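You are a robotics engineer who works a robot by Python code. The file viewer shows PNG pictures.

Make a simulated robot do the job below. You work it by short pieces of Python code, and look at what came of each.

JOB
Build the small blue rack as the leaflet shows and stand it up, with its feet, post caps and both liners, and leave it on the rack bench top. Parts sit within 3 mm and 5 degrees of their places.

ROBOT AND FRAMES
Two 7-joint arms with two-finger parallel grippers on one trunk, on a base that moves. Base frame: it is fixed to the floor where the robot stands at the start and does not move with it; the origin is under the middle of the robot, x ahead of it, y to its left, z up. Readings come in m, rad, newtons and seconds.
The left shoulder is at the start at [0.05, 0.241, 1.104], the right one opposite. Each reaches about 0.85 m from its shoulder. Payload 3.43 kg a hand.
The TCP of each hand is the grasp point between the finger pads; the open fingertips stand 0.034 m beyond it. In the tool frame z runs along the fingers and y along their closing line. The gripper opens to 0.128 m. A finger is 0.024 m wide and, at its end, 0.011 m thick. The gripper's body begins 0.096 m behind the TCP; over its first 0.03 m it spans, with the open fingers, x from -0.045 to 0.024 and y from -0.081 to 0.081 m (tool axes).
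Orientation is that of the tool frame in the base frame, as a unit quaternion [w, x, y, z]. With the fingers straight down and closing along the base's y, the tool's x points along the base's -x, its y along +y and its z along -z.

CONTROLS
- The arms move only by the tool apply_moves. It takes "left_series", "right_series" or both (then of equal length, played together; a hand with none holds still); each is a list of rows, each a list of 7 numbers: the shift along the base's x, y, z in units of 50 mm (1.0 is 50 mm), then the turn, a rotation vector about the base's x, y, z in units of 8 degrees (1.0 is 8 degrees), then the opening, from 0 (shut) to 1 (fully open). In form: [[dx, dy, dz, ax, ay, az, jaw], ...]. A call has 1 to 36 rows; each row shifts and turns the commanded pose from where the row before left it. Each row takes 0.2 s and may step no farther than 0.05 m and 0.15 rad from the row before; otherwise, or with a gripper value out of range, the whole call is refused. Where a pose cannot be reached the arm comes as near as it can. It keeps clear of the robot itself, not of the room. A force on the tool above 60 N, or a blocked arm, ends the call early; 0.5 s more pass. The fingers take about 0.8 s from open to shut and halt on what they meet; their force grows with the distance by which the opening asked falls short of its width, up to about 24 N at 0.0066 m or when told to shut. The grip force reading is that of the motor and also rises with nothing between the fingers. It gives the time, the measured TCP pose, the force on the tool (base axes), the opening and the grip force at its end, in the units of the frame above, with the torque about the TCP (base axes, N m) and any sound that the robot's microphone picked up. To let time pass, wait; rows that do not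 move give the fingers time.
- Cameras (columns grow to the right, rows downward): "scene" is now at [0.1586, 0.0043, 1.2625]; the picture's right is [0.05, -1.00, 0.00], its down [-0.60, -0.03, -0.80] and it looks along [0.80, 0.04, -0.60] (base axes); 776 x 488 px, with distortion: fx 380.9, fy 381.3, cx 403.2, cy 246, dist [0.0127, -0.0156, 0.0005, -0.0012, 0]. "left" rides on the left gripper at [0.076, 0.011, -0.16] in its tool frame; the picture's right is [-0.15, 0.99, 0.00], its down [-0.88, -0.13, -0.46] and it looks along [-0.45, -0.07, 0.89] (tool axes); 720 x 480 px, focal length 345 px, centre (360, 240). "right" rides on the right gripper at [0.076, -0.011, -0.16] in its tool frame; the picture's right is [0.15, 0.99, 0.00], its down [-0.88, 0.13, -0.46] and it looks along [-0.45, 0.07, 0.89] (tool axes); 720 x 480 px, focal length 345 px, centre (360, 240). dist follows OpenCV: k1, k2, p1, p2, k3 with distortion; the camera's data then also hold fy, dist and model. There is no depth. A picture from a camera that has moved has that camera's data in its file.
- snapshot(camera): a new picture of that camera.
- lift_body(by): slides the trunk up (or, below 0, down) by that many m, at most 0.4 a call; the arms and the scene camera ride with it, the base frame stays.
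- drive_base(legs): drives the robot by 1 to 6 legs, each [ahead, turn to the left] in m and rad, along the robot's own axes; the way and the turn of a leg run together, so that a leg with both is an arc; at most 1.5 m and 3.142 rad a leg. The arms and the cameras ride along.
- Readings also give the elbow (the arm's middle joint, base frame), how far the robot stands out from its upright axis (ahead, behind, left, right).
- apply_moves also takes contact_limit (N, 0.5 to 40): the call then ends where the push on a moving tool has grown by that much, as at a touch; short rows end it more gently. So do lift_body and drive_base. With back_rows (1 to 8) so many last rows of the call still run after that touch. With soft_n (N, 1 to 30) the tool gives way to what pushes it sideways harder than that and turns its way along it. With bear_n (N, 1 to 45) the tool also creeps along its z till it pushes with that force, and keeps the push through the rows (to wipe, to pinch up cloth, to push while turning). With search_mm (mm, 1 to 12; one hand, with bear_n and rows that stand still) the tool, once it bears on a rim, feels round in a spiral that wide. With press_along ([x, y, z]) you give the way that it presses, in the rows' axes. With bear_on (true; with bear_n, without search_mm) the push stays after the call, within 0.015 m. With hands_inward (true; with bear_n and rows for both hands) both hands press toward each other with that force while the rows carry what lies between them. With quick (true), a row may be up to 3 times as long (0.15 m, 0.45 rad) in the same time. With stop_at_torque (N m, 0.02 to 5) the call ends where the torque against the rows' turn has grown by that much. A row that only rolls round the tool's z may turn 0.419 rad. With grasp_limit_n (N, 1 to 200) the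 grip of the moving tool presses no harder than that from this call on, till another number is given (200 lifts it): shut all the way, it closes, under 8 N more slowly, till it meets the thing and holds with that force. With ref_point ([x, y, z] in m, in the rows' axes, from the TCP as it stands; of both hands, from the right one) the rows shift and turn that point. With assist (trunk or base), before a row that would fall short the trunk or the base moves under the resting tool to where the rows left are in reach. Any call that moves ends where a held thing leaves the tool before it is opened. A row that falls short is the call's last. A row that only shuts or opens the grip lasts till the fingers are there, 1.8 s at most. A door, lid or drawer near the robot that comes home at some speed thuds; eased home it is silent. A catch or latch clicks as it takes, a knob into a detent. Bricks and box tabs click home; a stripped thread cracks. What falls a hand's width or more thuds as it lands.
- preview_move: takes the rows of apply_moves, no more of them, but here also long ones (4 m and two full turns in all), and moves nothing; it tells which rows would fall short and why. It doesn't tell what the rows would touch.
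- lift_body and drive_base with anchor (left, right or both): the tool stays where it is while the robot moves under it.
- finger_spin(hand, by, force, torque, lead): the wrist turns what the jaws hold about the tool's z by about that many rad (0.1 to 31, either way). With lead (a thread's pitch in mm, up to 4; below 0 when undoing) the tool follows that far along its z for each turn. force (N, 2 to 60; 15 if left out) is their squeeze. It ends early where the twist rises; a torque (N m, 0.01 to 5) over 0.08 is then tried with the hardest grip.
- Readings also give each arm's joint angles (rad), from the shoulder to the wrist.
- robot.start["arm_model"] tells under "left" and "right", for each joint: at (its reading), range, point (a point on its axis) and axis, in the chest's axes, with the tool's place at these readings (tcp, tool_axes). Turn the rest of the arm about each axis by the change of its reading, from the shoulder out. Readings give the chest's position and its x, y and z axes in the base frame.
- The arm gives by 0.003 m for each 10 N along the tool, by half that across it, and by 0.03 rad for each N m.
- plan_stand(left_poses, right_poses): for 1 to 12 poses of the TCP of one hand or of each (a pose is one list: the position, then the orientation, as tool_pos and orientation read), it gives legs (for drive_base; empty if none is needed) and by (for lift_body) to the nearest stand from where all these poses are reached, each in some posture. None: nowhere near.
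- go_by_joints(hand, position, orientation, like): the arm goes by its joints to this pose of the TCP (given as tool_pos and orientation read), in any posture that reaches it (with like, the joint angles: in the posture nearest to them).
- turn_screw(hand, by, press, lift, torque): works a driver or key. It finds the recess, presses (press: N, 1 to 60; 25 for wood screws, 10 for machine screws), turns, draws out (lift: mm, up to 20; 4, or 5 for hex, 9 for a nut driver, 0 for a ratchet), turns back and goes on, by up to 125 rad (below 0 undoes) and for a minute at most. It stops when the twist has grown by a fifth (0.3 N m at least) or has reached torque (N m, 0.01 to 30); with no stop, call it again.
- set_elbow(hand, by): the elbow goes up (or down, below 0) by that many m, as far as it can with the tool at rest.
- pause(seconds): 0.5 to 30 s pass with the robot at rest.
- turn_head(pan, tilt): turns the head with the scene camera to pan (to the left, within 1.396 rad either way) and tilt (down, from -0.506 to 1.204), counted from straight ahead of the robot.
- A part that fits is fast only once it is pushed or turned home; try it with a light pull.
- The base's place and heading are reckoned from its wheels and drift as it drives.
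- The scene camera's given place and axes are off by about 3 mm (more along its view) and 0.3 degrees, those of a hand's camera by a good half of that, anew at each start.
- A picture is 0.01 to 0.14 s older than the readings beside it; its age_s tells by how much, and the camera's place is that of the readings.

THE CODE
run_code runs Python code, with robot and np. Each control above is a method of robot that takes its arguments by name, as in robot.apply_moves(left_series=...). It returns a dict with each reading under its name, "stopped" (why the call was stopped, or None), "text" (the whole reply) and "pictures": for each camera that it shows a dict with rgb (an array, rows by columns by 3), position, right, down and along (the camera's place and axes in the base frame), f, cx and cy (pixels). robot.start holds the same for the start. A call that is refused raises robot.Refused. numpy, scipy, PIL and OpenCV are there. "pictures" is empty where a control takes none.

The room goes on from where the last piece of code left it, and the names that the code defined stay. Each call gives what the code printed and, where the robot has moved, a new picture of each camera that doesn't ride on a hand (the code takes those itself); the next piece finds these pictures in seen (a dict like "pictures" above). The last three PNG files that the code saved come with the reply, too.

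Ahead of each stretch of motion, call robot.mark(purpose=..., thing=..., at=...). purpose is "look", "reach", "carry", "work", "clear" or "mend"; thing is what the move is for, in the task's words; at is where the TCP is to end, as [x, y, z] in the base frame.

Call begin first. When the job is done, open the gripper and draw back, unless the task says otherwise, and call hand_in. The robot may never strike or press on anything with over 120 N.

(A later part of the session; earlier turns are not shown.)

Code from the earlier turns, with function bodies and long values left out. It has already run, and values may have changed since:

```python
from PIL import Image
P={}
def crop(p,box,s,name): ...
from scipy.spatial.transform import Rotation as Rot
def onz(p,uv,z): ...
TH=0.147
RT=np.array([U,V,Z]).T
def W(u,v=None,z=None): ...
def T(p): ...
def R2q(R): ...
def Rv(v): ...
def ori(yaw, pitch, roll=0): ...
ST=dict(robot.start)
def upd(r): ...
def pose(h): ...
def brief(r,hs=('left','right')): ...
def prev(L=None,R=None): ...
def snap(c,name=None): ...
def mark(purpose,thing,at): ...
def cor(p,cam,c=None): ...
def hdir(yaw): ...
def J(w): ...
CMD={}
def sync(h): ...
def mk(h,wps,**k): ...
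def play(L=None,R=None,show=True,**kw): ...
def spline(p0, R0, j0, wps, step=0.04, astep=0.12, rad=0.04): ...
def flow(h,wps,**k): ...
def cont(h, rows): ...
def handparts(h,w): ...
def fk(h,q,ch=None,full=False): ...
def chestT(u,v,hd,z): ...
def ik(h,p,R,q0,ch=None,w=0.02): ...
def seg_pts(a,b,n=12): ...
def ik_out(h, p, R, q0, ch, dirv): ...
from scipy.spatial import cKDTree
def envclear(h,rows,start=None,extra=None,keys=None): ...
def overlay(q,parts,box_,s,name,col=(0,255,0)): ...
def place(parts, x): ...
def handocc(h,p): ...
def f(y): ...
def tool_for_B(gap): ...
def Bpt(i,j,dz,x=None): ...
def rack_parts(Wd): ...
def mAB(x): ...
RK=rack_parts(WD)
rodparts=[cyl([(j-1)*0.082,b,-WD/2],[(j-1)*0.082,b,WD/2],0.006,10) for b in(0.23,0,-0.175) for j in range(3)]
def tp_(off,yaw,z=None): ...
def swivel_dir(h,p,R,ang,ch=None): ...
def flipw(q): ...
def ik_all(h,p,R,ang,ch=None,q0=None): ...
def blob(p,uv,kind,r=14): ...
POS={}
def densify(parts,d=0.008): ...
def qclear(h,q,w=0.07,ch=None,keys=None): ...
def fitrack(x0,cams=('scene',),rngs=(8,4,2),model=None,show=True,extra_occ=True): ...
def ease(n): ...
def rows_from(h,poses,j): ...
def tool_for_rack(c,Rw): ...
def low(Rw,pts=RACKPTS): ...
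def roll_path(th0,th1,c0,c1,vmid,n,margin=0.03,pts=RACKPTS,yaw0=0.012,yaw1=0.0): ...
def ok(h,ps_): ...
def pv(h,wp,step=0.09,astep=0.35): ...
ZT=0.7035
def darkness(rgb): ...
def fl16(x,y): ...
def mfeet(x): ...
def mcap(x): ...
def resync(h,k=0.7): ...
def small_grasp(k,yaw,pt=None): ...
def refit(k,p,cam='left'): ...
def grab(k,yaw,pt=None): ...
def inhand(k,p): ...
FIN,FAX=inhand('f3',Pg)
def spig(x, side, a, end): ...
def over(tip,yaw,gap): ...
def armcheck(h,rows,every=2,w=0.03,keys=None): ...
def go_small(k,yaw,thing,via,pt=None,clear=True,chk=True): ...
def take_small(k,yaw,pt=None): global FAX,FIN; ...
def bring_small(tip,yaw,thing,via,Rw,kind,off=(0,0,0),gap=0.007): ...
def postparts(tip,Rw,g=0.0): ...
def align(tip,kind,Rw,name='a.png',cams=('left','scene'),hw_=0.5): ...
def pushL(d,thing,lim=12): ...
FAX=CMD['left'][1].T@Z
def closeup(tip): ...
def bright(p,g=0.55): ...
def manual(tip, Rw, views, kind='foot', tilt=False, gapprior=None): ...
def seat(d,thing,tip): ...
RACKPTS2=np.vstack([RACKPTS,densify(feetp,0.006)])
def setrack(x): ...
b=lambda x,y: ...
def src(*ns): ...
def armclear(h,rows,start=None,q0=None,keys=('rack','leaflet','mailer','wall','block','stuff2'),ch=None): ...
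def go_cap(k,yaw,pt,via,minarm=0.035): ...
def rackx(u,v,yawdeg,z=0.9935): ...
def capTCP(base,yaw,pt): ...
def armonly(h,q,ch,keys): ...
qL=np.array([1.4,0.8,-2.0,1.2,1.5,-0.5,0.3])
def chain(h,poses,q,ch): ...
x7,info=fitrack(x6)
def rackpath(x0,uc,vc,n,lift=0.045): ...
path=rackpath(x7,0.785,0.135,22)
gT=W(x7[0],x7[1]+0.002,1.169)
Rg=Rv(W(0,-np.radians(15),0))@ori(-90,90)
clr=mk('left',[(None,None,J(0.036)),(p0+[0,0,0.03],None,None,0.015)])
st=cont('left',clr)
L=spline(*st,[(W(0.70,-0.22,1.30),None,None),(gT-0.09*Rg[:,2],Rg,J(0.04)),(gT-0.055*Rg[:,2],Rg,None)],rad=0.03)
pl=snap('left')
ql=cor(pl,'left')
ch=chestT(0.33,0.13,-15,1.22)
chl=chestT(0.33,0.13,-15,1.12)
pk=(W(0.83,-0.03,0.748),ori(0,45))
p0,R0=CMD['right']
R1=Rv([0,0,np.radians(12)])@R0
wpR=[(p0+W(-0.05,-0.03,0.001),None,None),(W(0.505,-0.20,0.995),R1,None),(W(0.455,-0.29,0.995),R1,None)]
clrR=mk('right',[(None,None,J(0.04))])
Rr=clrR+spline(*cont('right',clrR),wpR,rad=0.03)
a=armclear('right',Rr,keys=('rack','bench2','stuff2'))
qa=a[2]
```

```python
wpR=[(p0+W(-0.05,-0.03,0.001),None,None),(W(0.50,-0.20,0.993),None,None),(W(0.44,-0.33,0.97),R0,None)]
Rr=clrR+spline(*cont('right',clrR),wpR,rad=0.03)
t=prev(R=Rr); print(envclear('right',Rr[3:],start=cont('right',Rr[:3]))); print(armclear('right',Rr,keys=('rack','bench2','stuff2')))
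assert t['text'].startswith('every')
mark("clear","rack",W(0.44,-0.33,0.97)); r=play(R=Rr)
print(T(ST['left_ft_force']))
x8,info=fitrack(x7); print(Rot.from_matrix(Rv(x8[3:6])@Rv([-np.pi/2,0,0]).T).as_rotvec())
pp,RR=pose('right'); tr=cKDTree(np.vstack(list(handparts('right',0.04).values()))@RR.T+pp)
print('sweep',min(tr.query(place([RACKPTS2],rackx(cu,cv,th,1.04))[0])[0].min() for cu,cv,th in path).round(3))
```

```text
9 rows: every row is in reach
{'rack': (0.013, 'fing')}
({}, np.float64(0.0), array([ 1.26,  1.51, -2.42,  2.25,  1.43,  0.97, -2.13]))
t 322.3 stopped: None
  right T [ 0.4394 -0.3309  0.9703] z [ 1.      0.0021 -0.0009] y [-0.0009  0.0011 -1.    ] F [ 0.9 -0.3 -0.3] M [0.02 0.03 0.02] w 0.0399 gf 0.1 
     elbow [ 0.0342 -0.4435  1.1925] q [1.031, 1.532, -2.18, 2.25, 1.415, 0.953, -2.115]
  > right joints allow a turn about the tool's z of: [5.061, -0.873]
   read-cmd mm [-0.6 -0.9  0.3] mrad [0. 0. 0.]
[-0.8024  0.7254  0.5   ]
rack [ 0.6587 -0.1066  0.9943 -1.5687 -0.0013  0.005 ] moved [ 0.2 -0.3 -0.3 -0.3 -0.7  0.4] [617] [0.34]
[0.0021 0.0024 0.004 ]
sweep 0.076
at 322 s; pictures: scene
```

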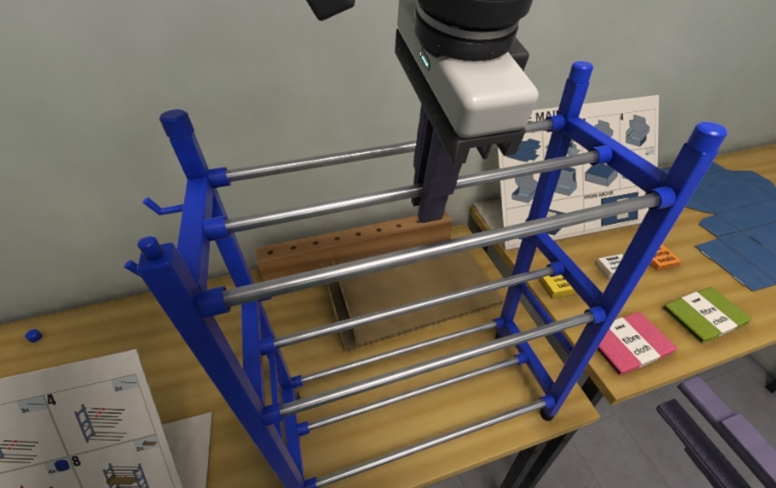

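```python
P['linS1']=snap('scene'); P['linS1L']=snap('left')
sync('left'); pL,RL=CMD['left']; c0=W(x8[0],x8[1],0); LIFT=0.048
path=rackpath(x8,0.785,0.135,26)
def carry_poses(path,pL,RL,c0,z,yaw0=0.0):
    out=[]
    for cu,cv,th in path:
        Rz=Rv([0,0,np.radians(th)*(1+yaw0/(np.pi/2))]); pp=W(cu,cv,0)+Rz@(pL-c0); pp[2]=z; out.append((pp,Rz@RL))
    return out
ps_=carry_poses(path,pL,RL,c0,pL[2]+LIFT,0.004)
q=np.array(ST['left_joint angles']); res=[]
for (pp,RR),(cu,cv,th) in zip(ps_,path):
    q,e1,e2=ik('left',pp,RR,q); pts=fk('left',q,full=True)[2]; tr=cKDTree(place([RACKPTS2],rackx(cu,cv,th,0.9935+LIFT))[0])
    res.append(round(float(min(tr.query(seg_pts(pts[3],pts[5],20))[0].min()-0.04,tr.query(pts[3:4])[0].min()-0.06,tr.query(seg_pts(pts[1],pts[3],15))[0].min()-0.06)),3))
print(res,q.round(2),T(pts[3]))
mark("carry","rack",ps_[-1][0]-[0,0,LIFT])
r=play(L=mk('left',[(pL+[0,0,0.008],None,None,0.004),(pL+[0,0,LIFT],None,None,0.012)]))
x9,info=fitrack(x8+[0,0,LIFT-0.002,0,0,0]); print(Rot.from_matrix(Rv(x9[3:6])@Rv([-np.pi/2,0,0]).T).as_rotvec())
```

```text
[0.067, 0.068, 0.068, 0.071, 0.073, 0.078, 0.082, 0.088, 0.095, 0.104, 0.114, 0.125, 0.137, 0.149, 0.157, 0.156, 0.155, 0.154, 0.152, 0.137, 0.117, 0.1, 0.086, 0.073, 0.063, 0.055] [ 2.09  1.1  -1.52  1.62  1.98 -1.82 -1.98] [0.6552 0.4221 1.2962]
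t 323.9 stopped: None
  left T [ 0.66   -0.1054  1.2181] z [ 0.259   0.0036 -0.9659] y [0.9659 0.001  0.259 ] F [-0.6  0.6 -8.2] M [0.01 0.01 0.01] w 0.0107 gf 23.4 
     elbow [0.6375 0.1891 1.411 ] q [2.269, 0.248, -1.716, 1.517, 1.983, -1.698, 0.162]
  > left joints allow a turn about the tool's z of: [3.142, -3.316]
   read-cmd mm [ 0.6 -1.4  2.7] mrad [0. 0. 0.]
rack [ 0.6596 -0.1069  1.0436 -1.568  -0.0004  0.0043] moved [ 0.9 -0.2  3.3  0.7  0.1 -1.1] [679] [0.32]
[0.0028 0.0025 0.0029]
at 324 s; pictures: scene
```

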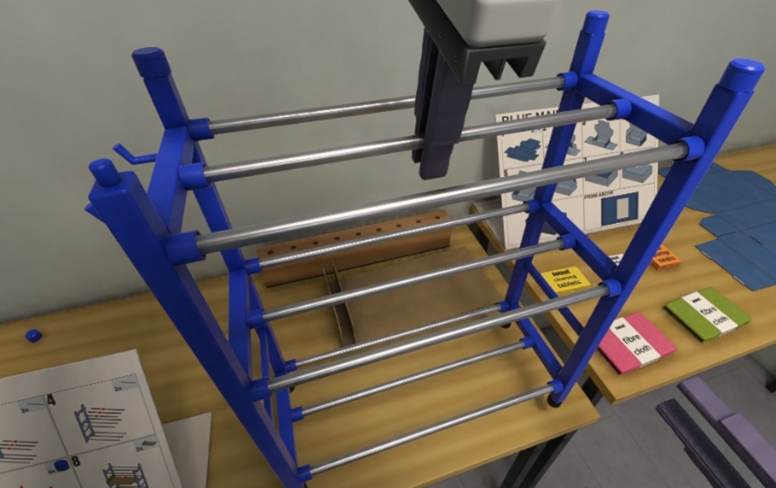

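```python
rows=rows_from('left',ps_,0.0); t=prev(L=rows); assert t['text'].startswith('every')
r=play(L=rows)
x10,info=fitrack(rackx(0.785,0.135,-90,1.0436)); print(Rot.from_matrix(Rv(x10[3:6])@Rv(rackx(0,0,-90)[3:6]).T).as_rotvec())
overlay(info['views'][0],place(RK,x10),(0,0,776,488),1.6,'a.png')
```

```text
26 rows: every row is in reach
t 329.6 stopped: None
  left T [0.7866 0.1331 1.2149] z [-0.0048 -0.258  -0.9661] y [ 0.003  -0.9661  0.258 ] F [ 0.  0. -7.] M [ 0.03  0.01 -0.01] w 0.0107 gf 23.9 
     elbow [0.6545 0.4204 1.2929] q [2.068, 1.094, -1.491, 1.623, 1.97, -1.836, -1.969]
  > left joints allow a turn about the tool's z of: [1.047, -5.061]
   read-cmd mm [-1.  -1.2 -0.5] mrad [1.  8.6 3.7]
rack [ 0.7849  0.1309  1.0408 -1.2157  1.2079 -1.2017] moved [-0.1 -4.1 -2.8  0.3  4.8  6.8] [578] [0.32]
[0.0003 0.0048 0.0068]
at 330 s; pictures: scene, a.png
```

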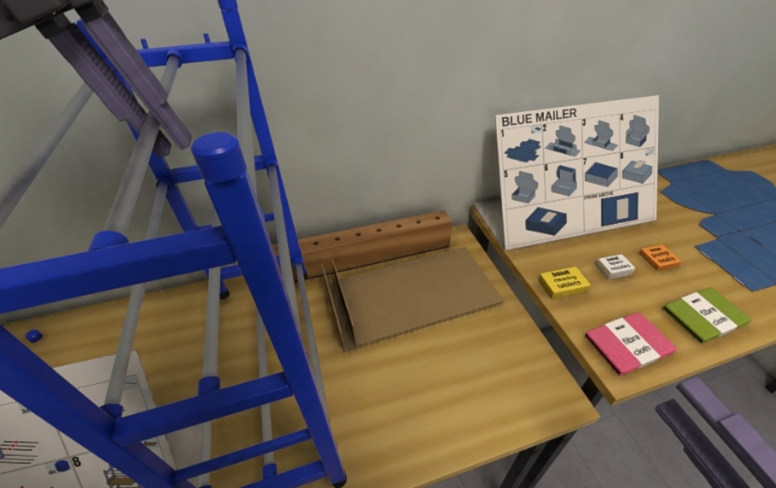

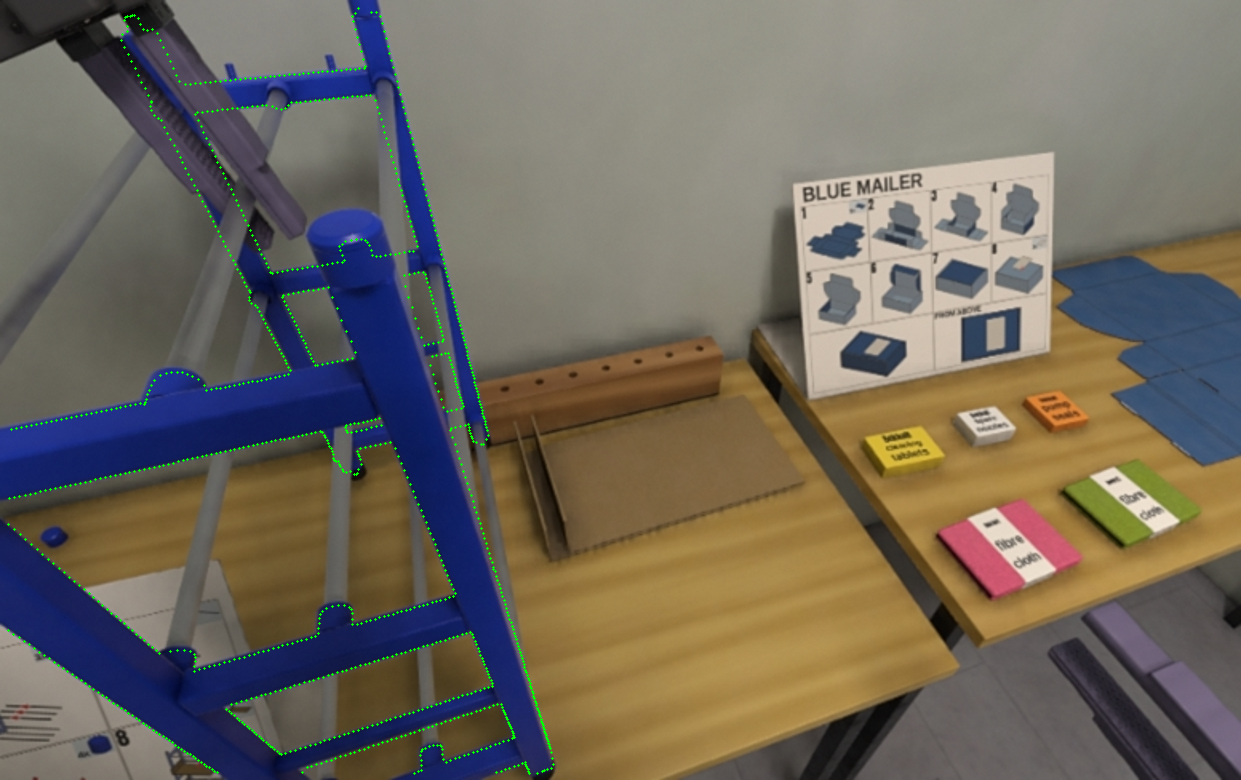

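```python
p0,R0=CMD['left']; R1=Rv(W(0,-0.004,-0.004))@R0; sh=W(0,0.005,0)
r=play(L=mk('left',[(p0+sh-[0,0,0.036],R1,None,0.012)]),show=False)
r=play(L=mk('left',[(p0+sh-[0,0,0.056],None,None,0.002)]),contact_limit=6)
x11,info=fitrack(rackx(0.785,0.136,-90,0.994)); print(Rot.from_matrix(Rv(x11[3:6])@Rv(rackx(0,0,-90)[3:6]).T).as_rotvec())
setrack(x11)
```

```text
t 333.3 stopped: stopped in row 9 (left hand): the force on the tool changed by as much as was asked; the commanded pose now lies on the row's line, as far along as the tool got
  left T [0.7868 0.1388 1.1692] z [-0.002  -0.2565 -0.9665] y [-0.0074 -0.9665  0.2565] F [-0.  -0.1 -6.6] M [0.03 0.02 0.01] w 0.0107 gf 24.2 
     elbow [0.6484 0.4355 1.2767] q [2.028, 1.169, -1.557, 1.719, 1.943, -1.733, -2.0]
  > left joints allow a turn about the tool's z of: [1.047, -5.061]
  > stopped in row 9 (left hand): the force on the tool changed by as much as was asked; the commanded pose now lies on the row's line, as far along as the tool got
   read-cmd mm [0. 0. 0.] mrad [0. 0. 0.]
rack [ 0.7864  0.136   0.9943 -1.2085  1.2123 -1.2126] moved [ 1.4 -0.   0.3 -1.   0.8 -4.1] [516] [0.35]
[-0.001   0.0008 -0.0041]
at 333 s; pictures: scene
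```

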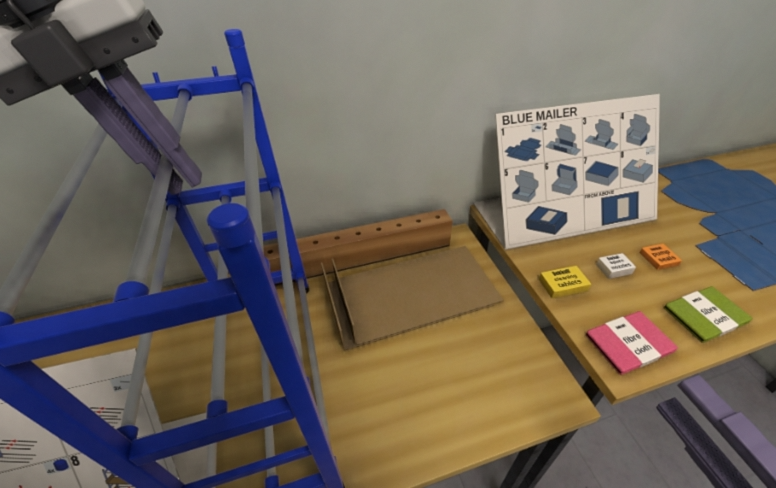

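```python
p0,R0=CMD['left']
clr=mk('left',[(p0-[0,0,0.0015],None,None),(None,None,J(0.04)),(p0-0.06*R0[:,2],None,None,0.03)]); st=cont('left',clr)
Rp=ori(-25,62)
Lw=[(W(0.80,0.19,1.30),Rv([0,0,np.radians(35)])@R0,None),(W(0.82,0.26,1.33),ori(-85,75),None),(W(0.84,0.31,1.31),Rp,J(0.038))]
L=spline(*st,Lw,rad=0.04,astep=0.14); print(len(L),envclear('left',L,start=st)); a=armclear('left',clr+L); print(a); prev(L=clr+L)
qLp=a[2]
pRp,RRp=W(0.42,-0.45,0.91),ori(-22,45)
qb,e1,e2=ik_out('right',pRp,RRp,[1.0,0.6,-1.6,2.0,0.3,-1.2,1.2],None,swivel_dir('right',pRp,RRp,-15,None)); print(qb.round(2),e1,T(fk('right',qb,full=True)[2][[3,5]]).round(2))
qa=np.array(ST['right_joint angles']); print([qclear('right',qa+t*(qb-qa),0.04) for t in(0.25,0.5,0.75,1)])
def drivesim(legs,n=8):
    x,y,th=ST['robot x, y, heading']; out=[]
    for a,b in legs:
        for i in range(n):
            x+=a/n*np.cos(th+b/n/2); y+=a/n*np.sin(th+b/n/2); th+=b/n; out.append((x,y,th))
    return out
legs=[[-0.12,0],[0,np.radians(36.5)],[0.197,np.radians(-18)]]
best={}
for x,y,th in drivesim(legs):
    c_=(np.array([x,y,ST['chest position'][2]]),Rv([0,0,th]))
    for h,qq in(('left',qLp),('right',qb)):
        for k,v in qclear(h,qq,0.04,c_).items():
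            if v[0]<best.get((h,k),(1,))[0]: best[(h,k)]=v
print(best,T([x,y,0]),np.degrees(th-TH),T(fk('left',qLp,c_)[0]),T(fk('right',qb,c_)[0]))
for yaw,pt in((18,58),(18,62),(25,58)):
    g,Rf=capTCP(POS['c4'],yaw,pt); q,e1,e2=ik('left',g,Rf,qLp,c_); print(yaw,pt,q.round(2),round(e1,4),qclear('left',q,0.038,c_))
    q,e1,e2=ik_out('left',g,Rf,qL,c_,swivel_dir('left',g,Rf,30,c_)); print('   up',q.round(2),round(e1,4),qclear('left',q,0.038,c_))
```

```text
20 {'rack': (0.033, 'fing')}
({'rack': (0.066, 'upper', 4)}, np.float64(0.0), array([ 2.97,  1.3 , -2.19,  1.55,  1.75, -1.84,  0.27]))
25 rows: every row is in reach
[ 2.05  1.78 -2.57  2.32  0.5  -0.65  0.91] 1.4916567471390176e-05 [[-0.02 -0.41  1.18]
 [ 0.27 -0.39  1.08]]
[{}, {}, {}, {}]
{} [0.3329 0.1228 0.    ] -10.950030669724315 [0.8247 0.5405 1.3116] [ 0.6668 -0.3144  0.9101]
18 58 [ 1.23  0.79 -2.2   0.66  1.84 -0.34  0.53] 0.0001 {'wall': (0.031, 'fing'), 'leaflet': (0.049, 'fore')}
   up [ 1.23  0.78 -2.23  0.66  1.87 -0.33  0.52] 0.0 {'wall': (0.031, 'fing'), 'leaflet': (0.049, 'fore')}
18 62 [ 1.17  0.74 -2.07  0.5   2.   -0.48  0.28] 0.0001 {'wall': (0.03, 'fing'), 'leaflet': (0.053, 'fore')}
   up [ 1.2   0.72 -2.19  0.49  2.13 -0.46  0.25] 0.0 {'wall': (0.03, 'fing'), 'leaflet': (0.055, 'fore')}
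25 58 [ 1.25  0.75 -2.27  0.66  1.71 -0.38  0.82] 0.0001 {'wall': (0.029, 'fing'), 'leaflet': (0.054, 'fore')}
   up [ 1.24  0.76 -2.22  0.66  1.67 -0.39  0.82] 0.0 {'wall': (0.029, 'fing'), 'leaflet': (0.052, 'fore')}
at 333 s; pictures: scene
```

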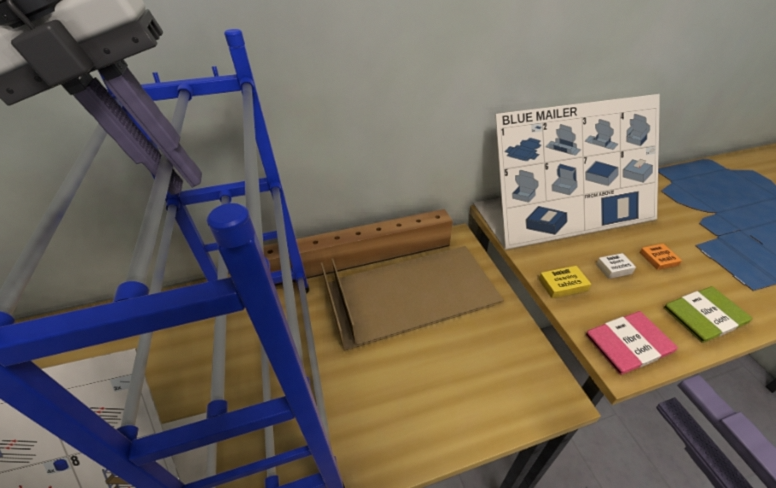

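```python
Lw=[(W(0.80,0.19,1.29),Rv([0,0,np.radians(35)])@R0,None),(W(0.825,0.27,1.30),ori(-85,75),None),(W(0.85,0.33,1.26),Rp,J(0.038))]
L=spline(*st,Lw,rad=0.04,astep=0.14); c=envclear('left',L,start=st); print(c,armclear('left',clr+L)); assert c['rack'][0]>0.025
mark("clear","rack",W(0.85,0.33,1.26)); r=play(L=clr+L)
mark("reach","liner",pRp)
qb[2]=-2.45
r=upd(robot.go_by_joints(hand='right',position=[float(v) for v in pRp],orientation=[float(v) for v in R2q(RRp)],like=[float(v) for v in qb])); CMD['right']=(pRp,RRp); brief(r,['right'])
x12,info=fitrack(x11); print(Rot.from_matrix(Rv(x12[3:6])@Rv(rackx(0,0,-90)[3:6]).T).as_rotvec())
P['linS1b']=snap('scene')
```

```text
{'rack': (0.032, 'fing')} ({'rack': (0.066, 'upper', 4)}, np.float64(0.0), array([ 2.85,  1.46, -2.08,  1.64,  1.64, -1.84,  0.23]))
t 339.7 stopped: None
  left T [0.8492 0.3281 1.2594] z [ 0.4236 -0.1956 -0.8845] y [0.4206 0.9073 0.0008] F [-0.3  0.   0.1] M [-0.01  0.    0.02] w 0.039 gf 0.1 
     elbow [0.58   0.5112 1.2596] q [2.719, 1.468, -1.95, 1.653, 1.623, -1.854, 0.244]
  > left joints allow a turn about the tool's z of: [3.142, -2.618]
   read-cmd mm [-0.8 -1.9 -0.6] mrad [2.1 2.6 2.2]
t 343.9 stopped: None
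  right T [ 0.4204 -0.4501  0.9112] z [ 0.6557 -0.2651 -0.707 ] y [0.3759 0.9267 0.0011] F [-0.8 -0.7 -0.2] M [0.02 0.02 0.02] w 0.0399 gf 0.0 
     elbow [-0.0069 -0.4196  1.1995] q [1.552, 1.714, -2.1, 2.332, 0.447, -0.609, 1.054]
rack [ 0.7863  0.1349  0.9938 -1.2048  1.2154 -1.2082] moved [-0.2 -1.1 -0.5  5.6  0.5  0. ] [602] [0.36]
[ 0.0046  0.0013 -0.0041]
at 344 s; pictures: scene
```

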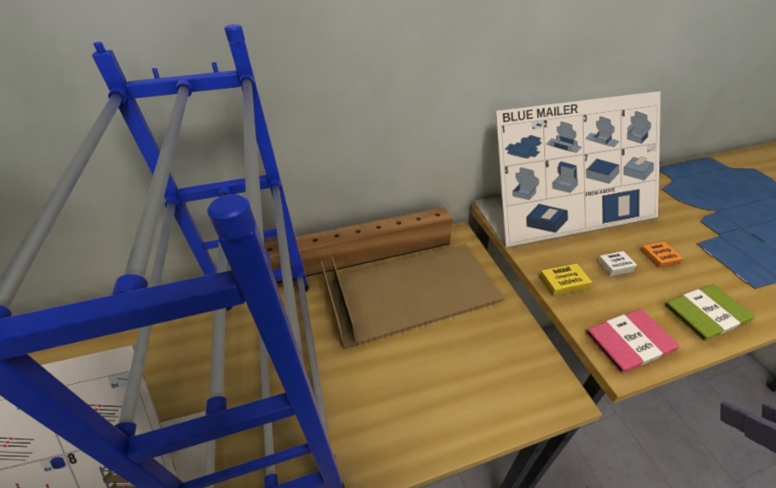

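```python
print(ST['chest position'],ST['trunk travel left (down, up)'])
legs=[[-0.12,0],[0,float(np.radians(38))],[0.203,float(np.radians(-22.5))]]
best={}
for x,y,th in drivesim(legs):
    c_=(np.array([x,y,ST['chest position'][2]]),Rv([0,0,th]))
    for h in('left','right'):
        for k,v in qclear(h,ST[h+'_joint angles'],0.04,c_).items():
            if v[0]<best.get((h,k),(1,))[0]: best[(h,k)]=v
print(best,T([x,y,0]),np.degrees(th-TH))
assert all(v[0]>0.04 for v in best.values())
mark("reach","post cap",fk('left',ST['left_joint angles'],c_)[0])
r=upd(robot.drive_base(legs=legs)); sync('left'); sync('right'); brief(r)
print(T([*ST['robot x, y, heading'][:2],0]),np.degrees(ST['robot x, y, heading'][2]-TH),ST['chest position'])
x13,info=fitrack(x12,rngs=(14,8,4,2)); print(Rot.from_matrix(Rv(x13[3:6])@Rv(rackx(0,0,-90)[3:6]).T).as_rotvec())
overlay(info['views'][0],place(RK,x13),(0,0,776,488),1.6,'a.png')
```

```text
[0.2309, 0.1055, 1.2068] [-0.389, 0.012]
{('left', 'rack'): (0.096, 'fing')} [0.3383 0.12   0.    ] -13.95003066972431
t 348.6 stopped: None
  left T [0.8504 0.5367 1.2588] z [ 0.4612 -0.0658 -0.8848] y [0.1513 0.9885 0.0053] F [ 0.8  0.2 -0.7] M [-0.03 -0.04  0.01] w 0.039 gf 0.2 
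     elbow [0.5425 0.6346 1.26  ] q [2.721, 1.443, -1.937, 1.627, 1.628, -1.868, 0.239]
  right T [ 0.6541 -0.3296  0.9091] z [ 0.7026 -0.071  -0.7081] y [0.1011 0.9949 0.0006] F [ 0.4 -0.2 -0.3] M [0.03 0.01 0.02] w 0.0399 gf 0.1 
     elbow [ 0.2343 -0.4191  1.2001] q [1.548, 1.712, -2.1, 2.334, 0.442, -0.611, 1.059]
[0.3362 0.1185 0.    ] -13.235325067522016 [0.3182, 0.1689, 1.208]
rack [ 0.787   0.1316  0.9942 -1.2052  1.2189 -1.2164] moved [ 0.8 -3.3  0.5 -4.5  0.6 -7. ] [421] [0.31]
[ 0.0001  0.0019 -0.0112]
at 349 s; pictures: scene, a.png
```

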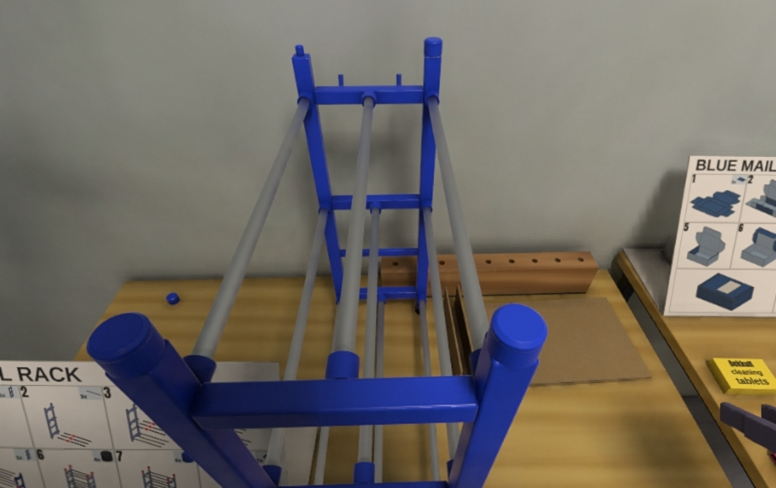

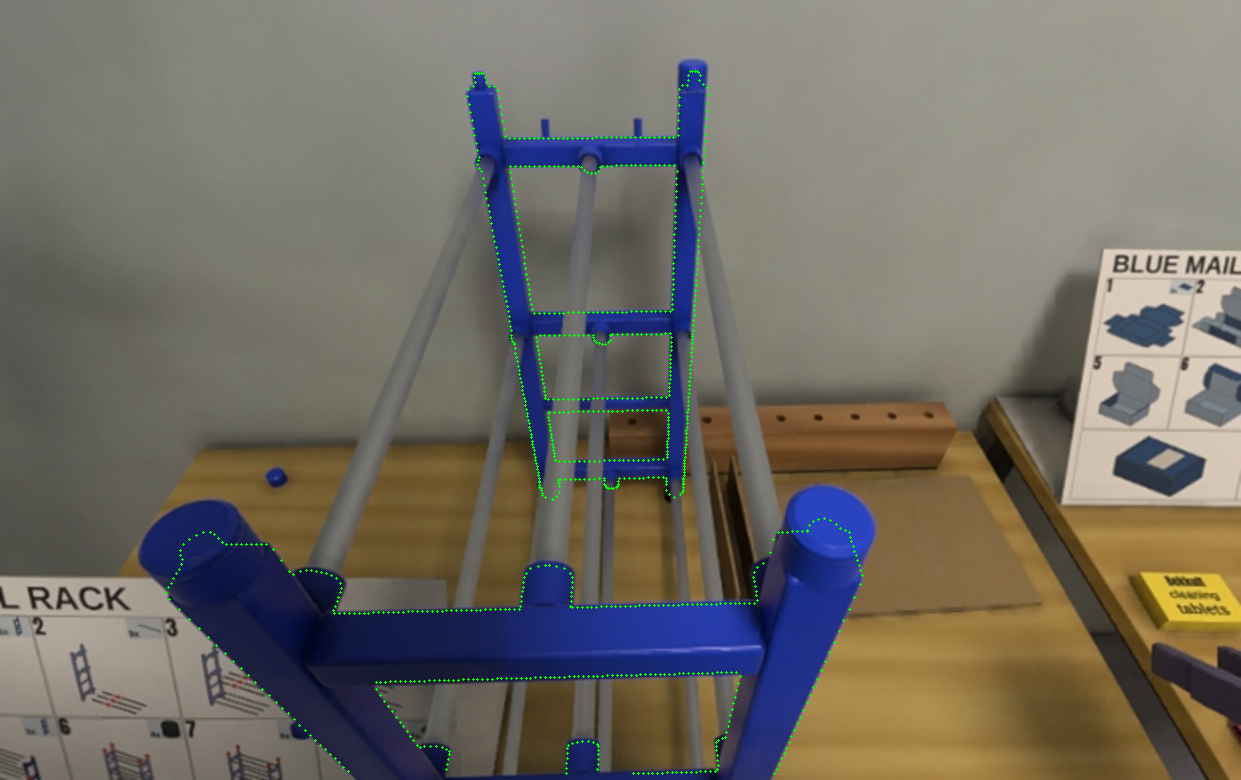

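```python
setrack(x13); ps=snap('scene'); pl=snap('left')
POS['c4']=W(1.042,0.589,ZT); refit('c4',ps,'scene') if False else None
qs=cor(ps,'scene'); print(T(onz(qs,(172.3,298.3),0.711)), 'leaflet corner',T(onz(qs,(278.5,363.5),0.7045)))
q_,m=refit('c4',pl); print(T(POS['c4']))
PF=58; g,Rf=small_grasp('c4',20,58)
L=flow('left',[(W(0.985,0.57,1.06),ori(12,58),None),(g+W(-0.008,0,0.09),Rf,J(0.038))],rad=0.06)
c=envclear('left',L); a=armclear('left',L); print(c,a,pv('left',[(W(0.985,0.57,1.06),ori(12,58),None),(g,Rf,None)]))
assert a[0]['leaflet'][0]>0.04 and c['leaflet'][0]>0.04 if 'leaflet' in c else True
mark("reach","post cap",g); r=play(L=L)
print(qclear('left',ST['left_joint angles'],0.038),ST['chest position'])
q,e1,_=ik('left',g,Rf,ST['left_joint angles']); print(q,e1,qclear('left',q,0.038))
p=snap('left'); q_,m=refit('c4',p); overlay(q_,m,(0,0,720,480),1.5,'b.png')
```

```text
[1.0418 0.5904 0.711 ] leaflet corner [0.8773 0.3278 0.7045]
c4 shift mm [-1.   3.9] [28] [0.14]
[1.041  0.5929 0.7035]
{'wall': (0.036, 'fing'), 'leaflet': (0.073, 'cam')} ({'rack': (0.119, 'upper', 0), 'leaflet': (0.109, 'fore', 11)}, np.float64(0.0), array([ 1.64,  1.07, -2.37,  1.14,  1.4 , -0.49,  0.94])) ok
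t 351.5 stopped: None
  left T [1.0232 0.5893 0.8337] z [ 0.4986  0.1771 -0.8486] y [-0.3377  0.9413 -0.0019] F [0.5 0.1 0. ] M [-0.01  0.    0.02] w 0.039 gf 0.2 
     elbow [0.6566 0.5723 1.1945] q [1.515, 1.112, -2.164, 1.127, 1.337, -0.55, 0.901]
  > left joints allow a turn about the tool's z of: [3.84, -2.094]
   read-cmd mm [-0.6 -0.3  3. ] mrad [-2.1  0.3 -4.6]
{'wall': (0.037, 'fing'), 'leaflet': (0.078, 'cam')} [0.3177, 0.1694, 1.2134]
[ 1.1961  0.899  -2.0751  0.7681  1.541  -0.3723  0.7614] 4.4600839140826595e-05 {'wall': (0.027, 'fing'), 'leaflet': (0.052, 'fore')}
c4 shift mm [-1.2 -2.3] [36] [0.24]
at 351 s; pictures: scene, b.png
```

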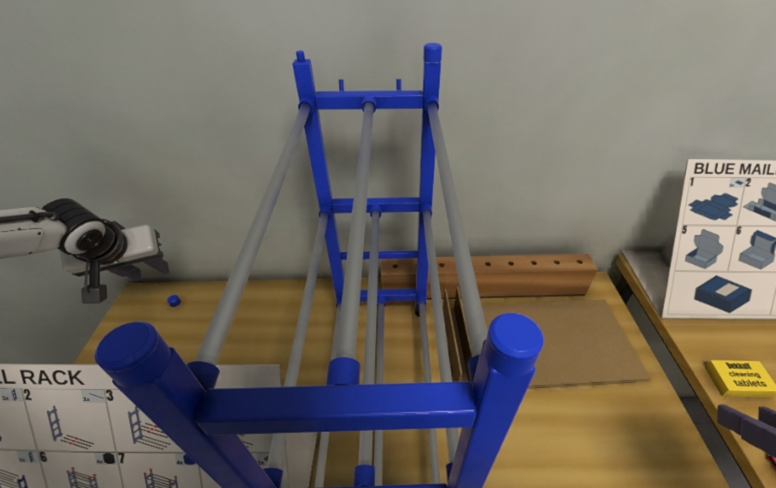

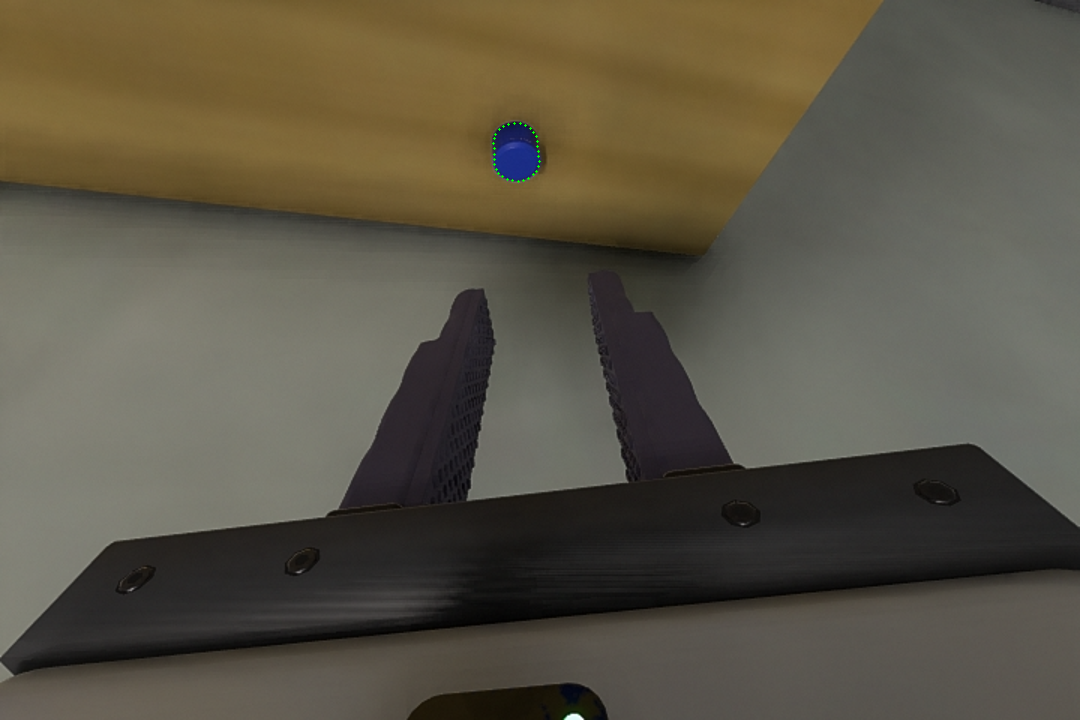

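```python
g,Rf=small_grasp('c4',20,58)
r=play(L=mk('left',[(g+[0,0,0.02],Rf,None,0.03)])); print(qclear('left',ST['left_joint angles'],0.038))
p=snap('left'); q_,m=refit('c4',p)
take_small('c4',20,58); print(FIN,FAX); print(qclear('left',ST['left_joint angles'],0.022))
crop(bright(snap('left')),(240,60,480,280),3,'b.png')
```

```text
t 352.6 stopped: None
  left T [1.0311 0.587  0.7604] z [ 0.4965  0.1767 -0.8498] y [-0.3373  0.9414 -0.0013] F [ 0.5 -0.4 -0.2] M [ 0.04 -0.02 -0.01] w 0.039 gf 0.0 
     elbow [0.6762 0.5394 1.1447] q [1.272, 0.951, -2.107, 0.869, 1.464, -0.405, 0.831]
  > left joints allow a turn about the tool's z of: [3.84, -2.094]
   read-cmd mm [ 0.5 -0.2 -0.3] mrad [-2.4  2.7 -5. ]
{'wall': (0.028, 'fing'), 'leaflet': (0.066, 'fore')}
c4 shift mm [-0.6 -0.4] [53] [0.29]
t 354.5 stopped: None
  left T [1.0312 0.5871 0.7414] z [ 0.496   0.1791 -0.8497] y [-0.3396  0.9406  0.    ] F [ 0.3 -0.1  0.4] M [ 0.01 -0.04 -0.01] w 0.0217 gf 23.9 
     elbow [0.6793 0.5267 1.129 ] q [1.201, 0.906, -2.073, 0.785, 1.52, -0.375, 0.775]
  > left joints allow a turn about the tool's z of: [3.665, -2.269]
   read-cmd mm [1.5 0.1 0.5] mrad [-1.   2.9 -2.6]
in hand fw,lat,down [ 9.  -1.1] 37.3 [79] [0.32]
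[ 0.0121 -0.0011  0.0365] [-0.528  -0.0011 -0.8493]
{'wall': (0.031, 'fing'), 'leaflet': (0.053, 'fore')}
at 355 s; pictures: scene, b.png
```

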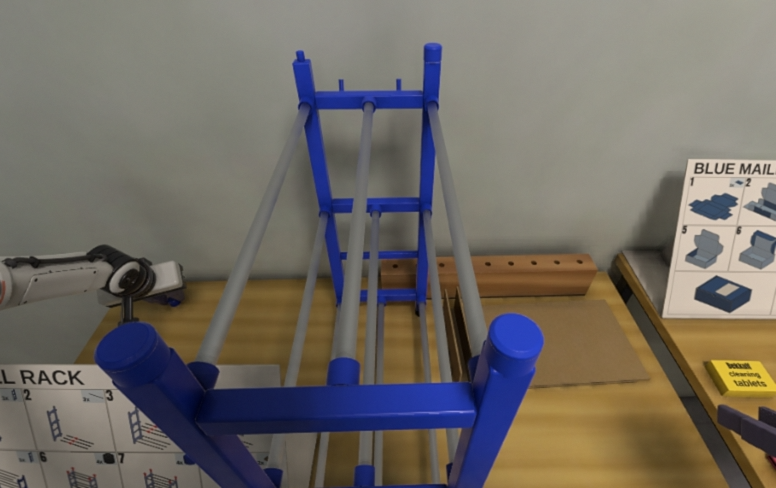

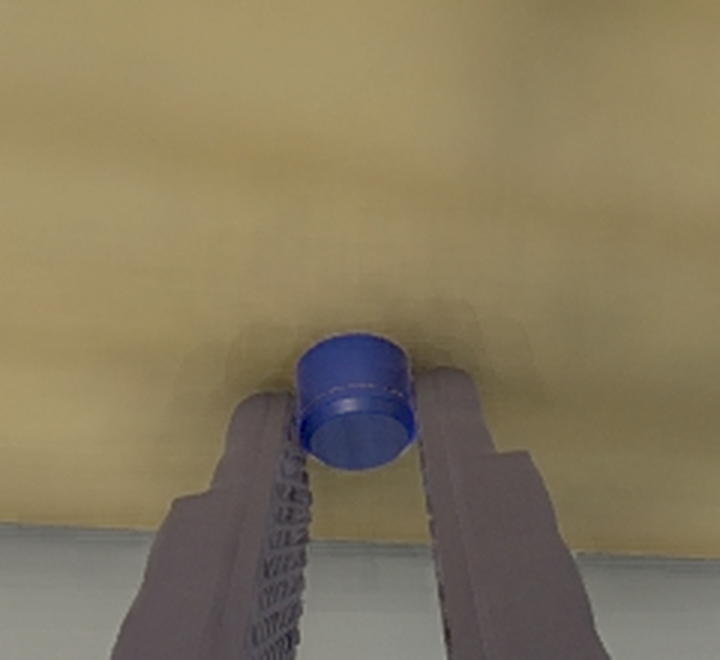

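```python
x14,info=fitrack(x13); setrack(x14)
tip=spig(x14,1,-1,'top'); print(T(tip)); RwU=RT@Rv(x14[3:6])@Rv([0,0,np.pi])
e,Re=over(tip,-45,0.012); p0=CMD['left'][0]
via=[(W(1.005,0.55,0.95),ori(8,58),None),(W(0.98,0.38,1.25),ori(-25,58),None),(W(0.982,0.28,1.315),Re,None)]
wp=[(p0+[0,0,0.04],None,None)]+via+[(e+[0,0,0.03],Re,None)]
L=flow('left',wp,rad=0.04); c=envclear('left',L); a=armclear('left',L); print(c,a)
assert c['rack'][0]>0.02 and min(v[0] for v in a[0].values())>0.035
d=bring_small(tip,-45,"post cap",via,RwU,'cap',off=-0.004*T(hdir(-45)),gap=0.012)
```

```text
rack [ 0.7869  0.1316  0.9941 -1.2063  1.2195 -1.2155] moved [-0.2  0.  -0.2  0.   1.3  0.4] [416] [0.32]
[0.997  0.2114 1.2278]
{'wall': (0.034, 'fing'), 'table': (0.022, 'fing'), 'leaflet': (0.07, 'cam'), 'rack': (0.044, 'fing')} ({'leaflet': (0.073, 'fore', 0), 'rack': (0.108, 'upper', 18)}, np.float64(0.0), array([ 2.16,  0.65, -1.61,  1.06,  1.89, -1.52, -0.07]))
{'wall': (0.034, 'fing'), 'table': (0.022, 'fing'), 'leaflet': (0.07, 'cam'), 'rack': (0.015, 'fing')}
ok
t 359.2 stopped: None
  left T [0.9896 0.2218 1.2791] z [ 0.3737 -0.3778 -0.8471] y [ 0.7084  0.7058 -0.0023] F [ 0.4  0.5 -0.7] M [0.02 0.04 0.  ] w 0.0217 gf 24.2 
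     elbow [0.6917 0.4764 1.3443] q [2.128, 0.719, -1.625, 1.18, 1.876, -1.456, -0.035]
  > left joints allow a turn about the tool's z of: [2.967, -3.142]
   read-cmd mm [0.9 0.4 2. ] mrad [-3.7 -2.  -1.8]
{'wall': (0.056, 'body'), 'rack': (0.017, 'fing')}
left az/el [-50. -42.] part [ 0.1 -0. ] [97] [0.29] spigot [-0.2 -2.2  0. ] [89] [0.19] rel right,up [-1.1  9.4]
scene az/el [ 12. -16.] part [ 4.6 -0.2] [36] [0.14] spigot [-1.  1. -1.] [87] [0.27] rel right,up [ 3.  10.2]
part-spigot [ 3.1 -2.1  9.9] res [ 0.1  0.3 -0.3  0.1 -0.6] by readings [-0.4  2.5 11.8]
at 359 s; pictures: scene, a.png
```

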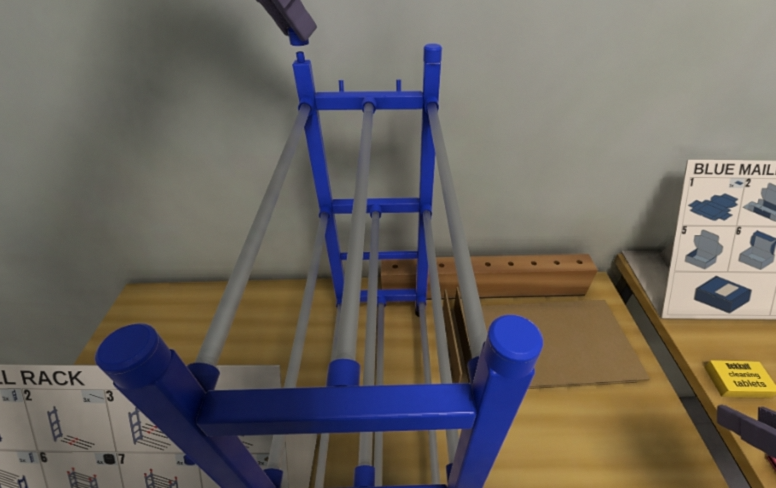

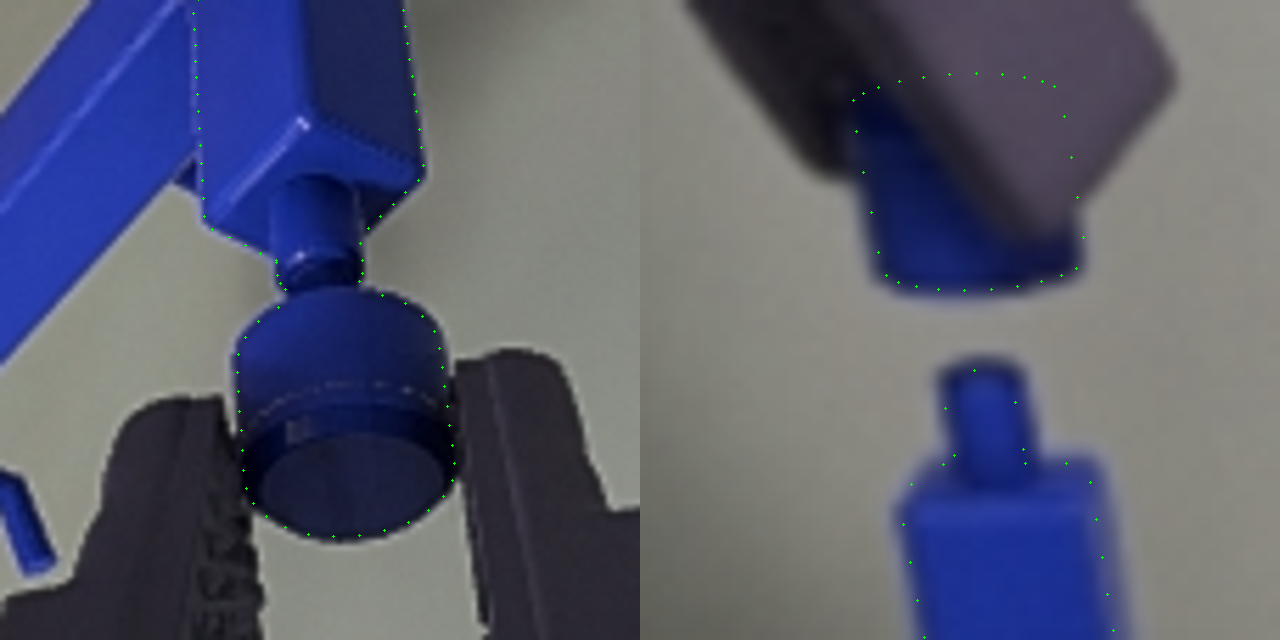

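```python
r=seat(np.array([2.9,-1.8,9.6]),"post cap",tip)
```

```text
t 362.4 stopped: stopped in row 4 (left hand): it sank and bears again, or is held from two sides; the commanded pose is now the measured one
  left T [0.9864 0.223  1.2585] z [ 0.3863 -0.3876 -0.837 ] y [ 0.7076  0.7066 -0.0007] F [-1.7  1.2  2.3] M [-0.06  0.02 -0.04] w 0.0217 gf 23.7 
     elbow [0.6893 0.4921 1.3326] q [2.091, 0.777, -1.616, 1.281, 1.847, -1.4, 0.002]
  > left joints allow a turn about the tool's z of: [2.967, -2.967]
  > the left tool went since the first touch: [-0.0003, -0.0002, -0.0002]
  > heard: snap
  > stopped in row 4 (left hand): it sank and bears again, or is held from two sides; the commanded pose is now the measured one
   read-cmd mm [0. 0. 0.] mrad [0. 0. 0.]
went on by mm 11.0
at 362 s; pictures: scene, a.png
```

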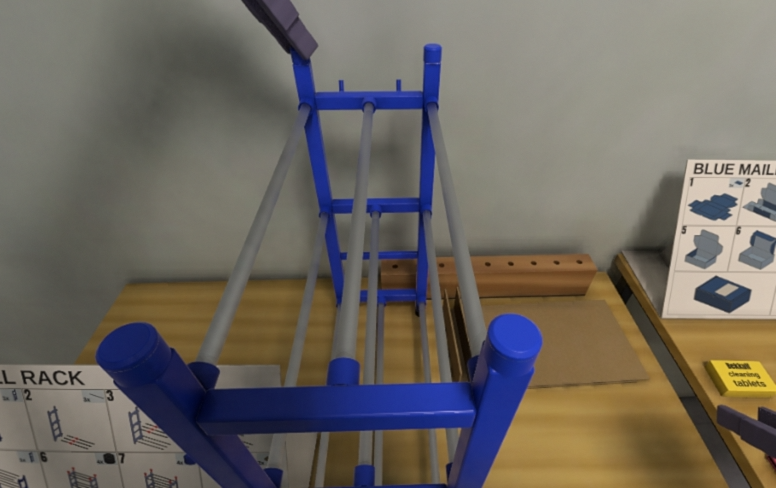

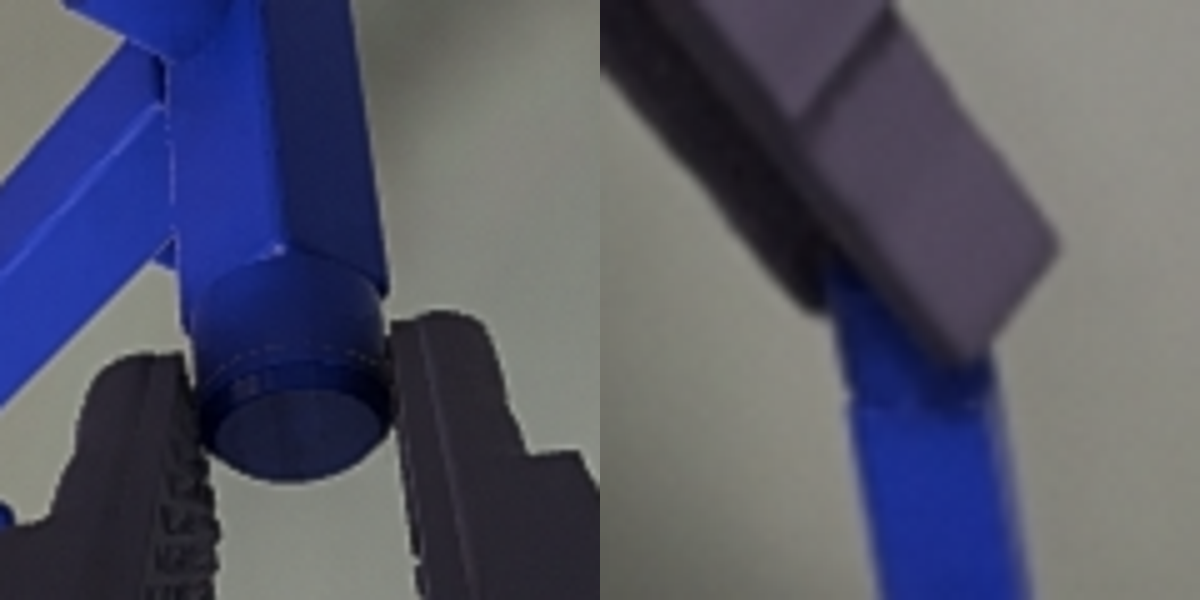

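```python
crop(P['leaf'],(0,0,720,480),1.6,'a.png')
ims=[]
for k in('s1','s2','scene3','scene4','left3','left6'):
    ims.append(np.array(Image.fromarray(P[k]['rgb']).resize((620,400))))
Image.fromarray(np.vstack([np.hstack(ims[:3]),np.hstack(ims[3:])])).save('b.png')
```

```text
at 362 s; pictures: a.png, b.png
```

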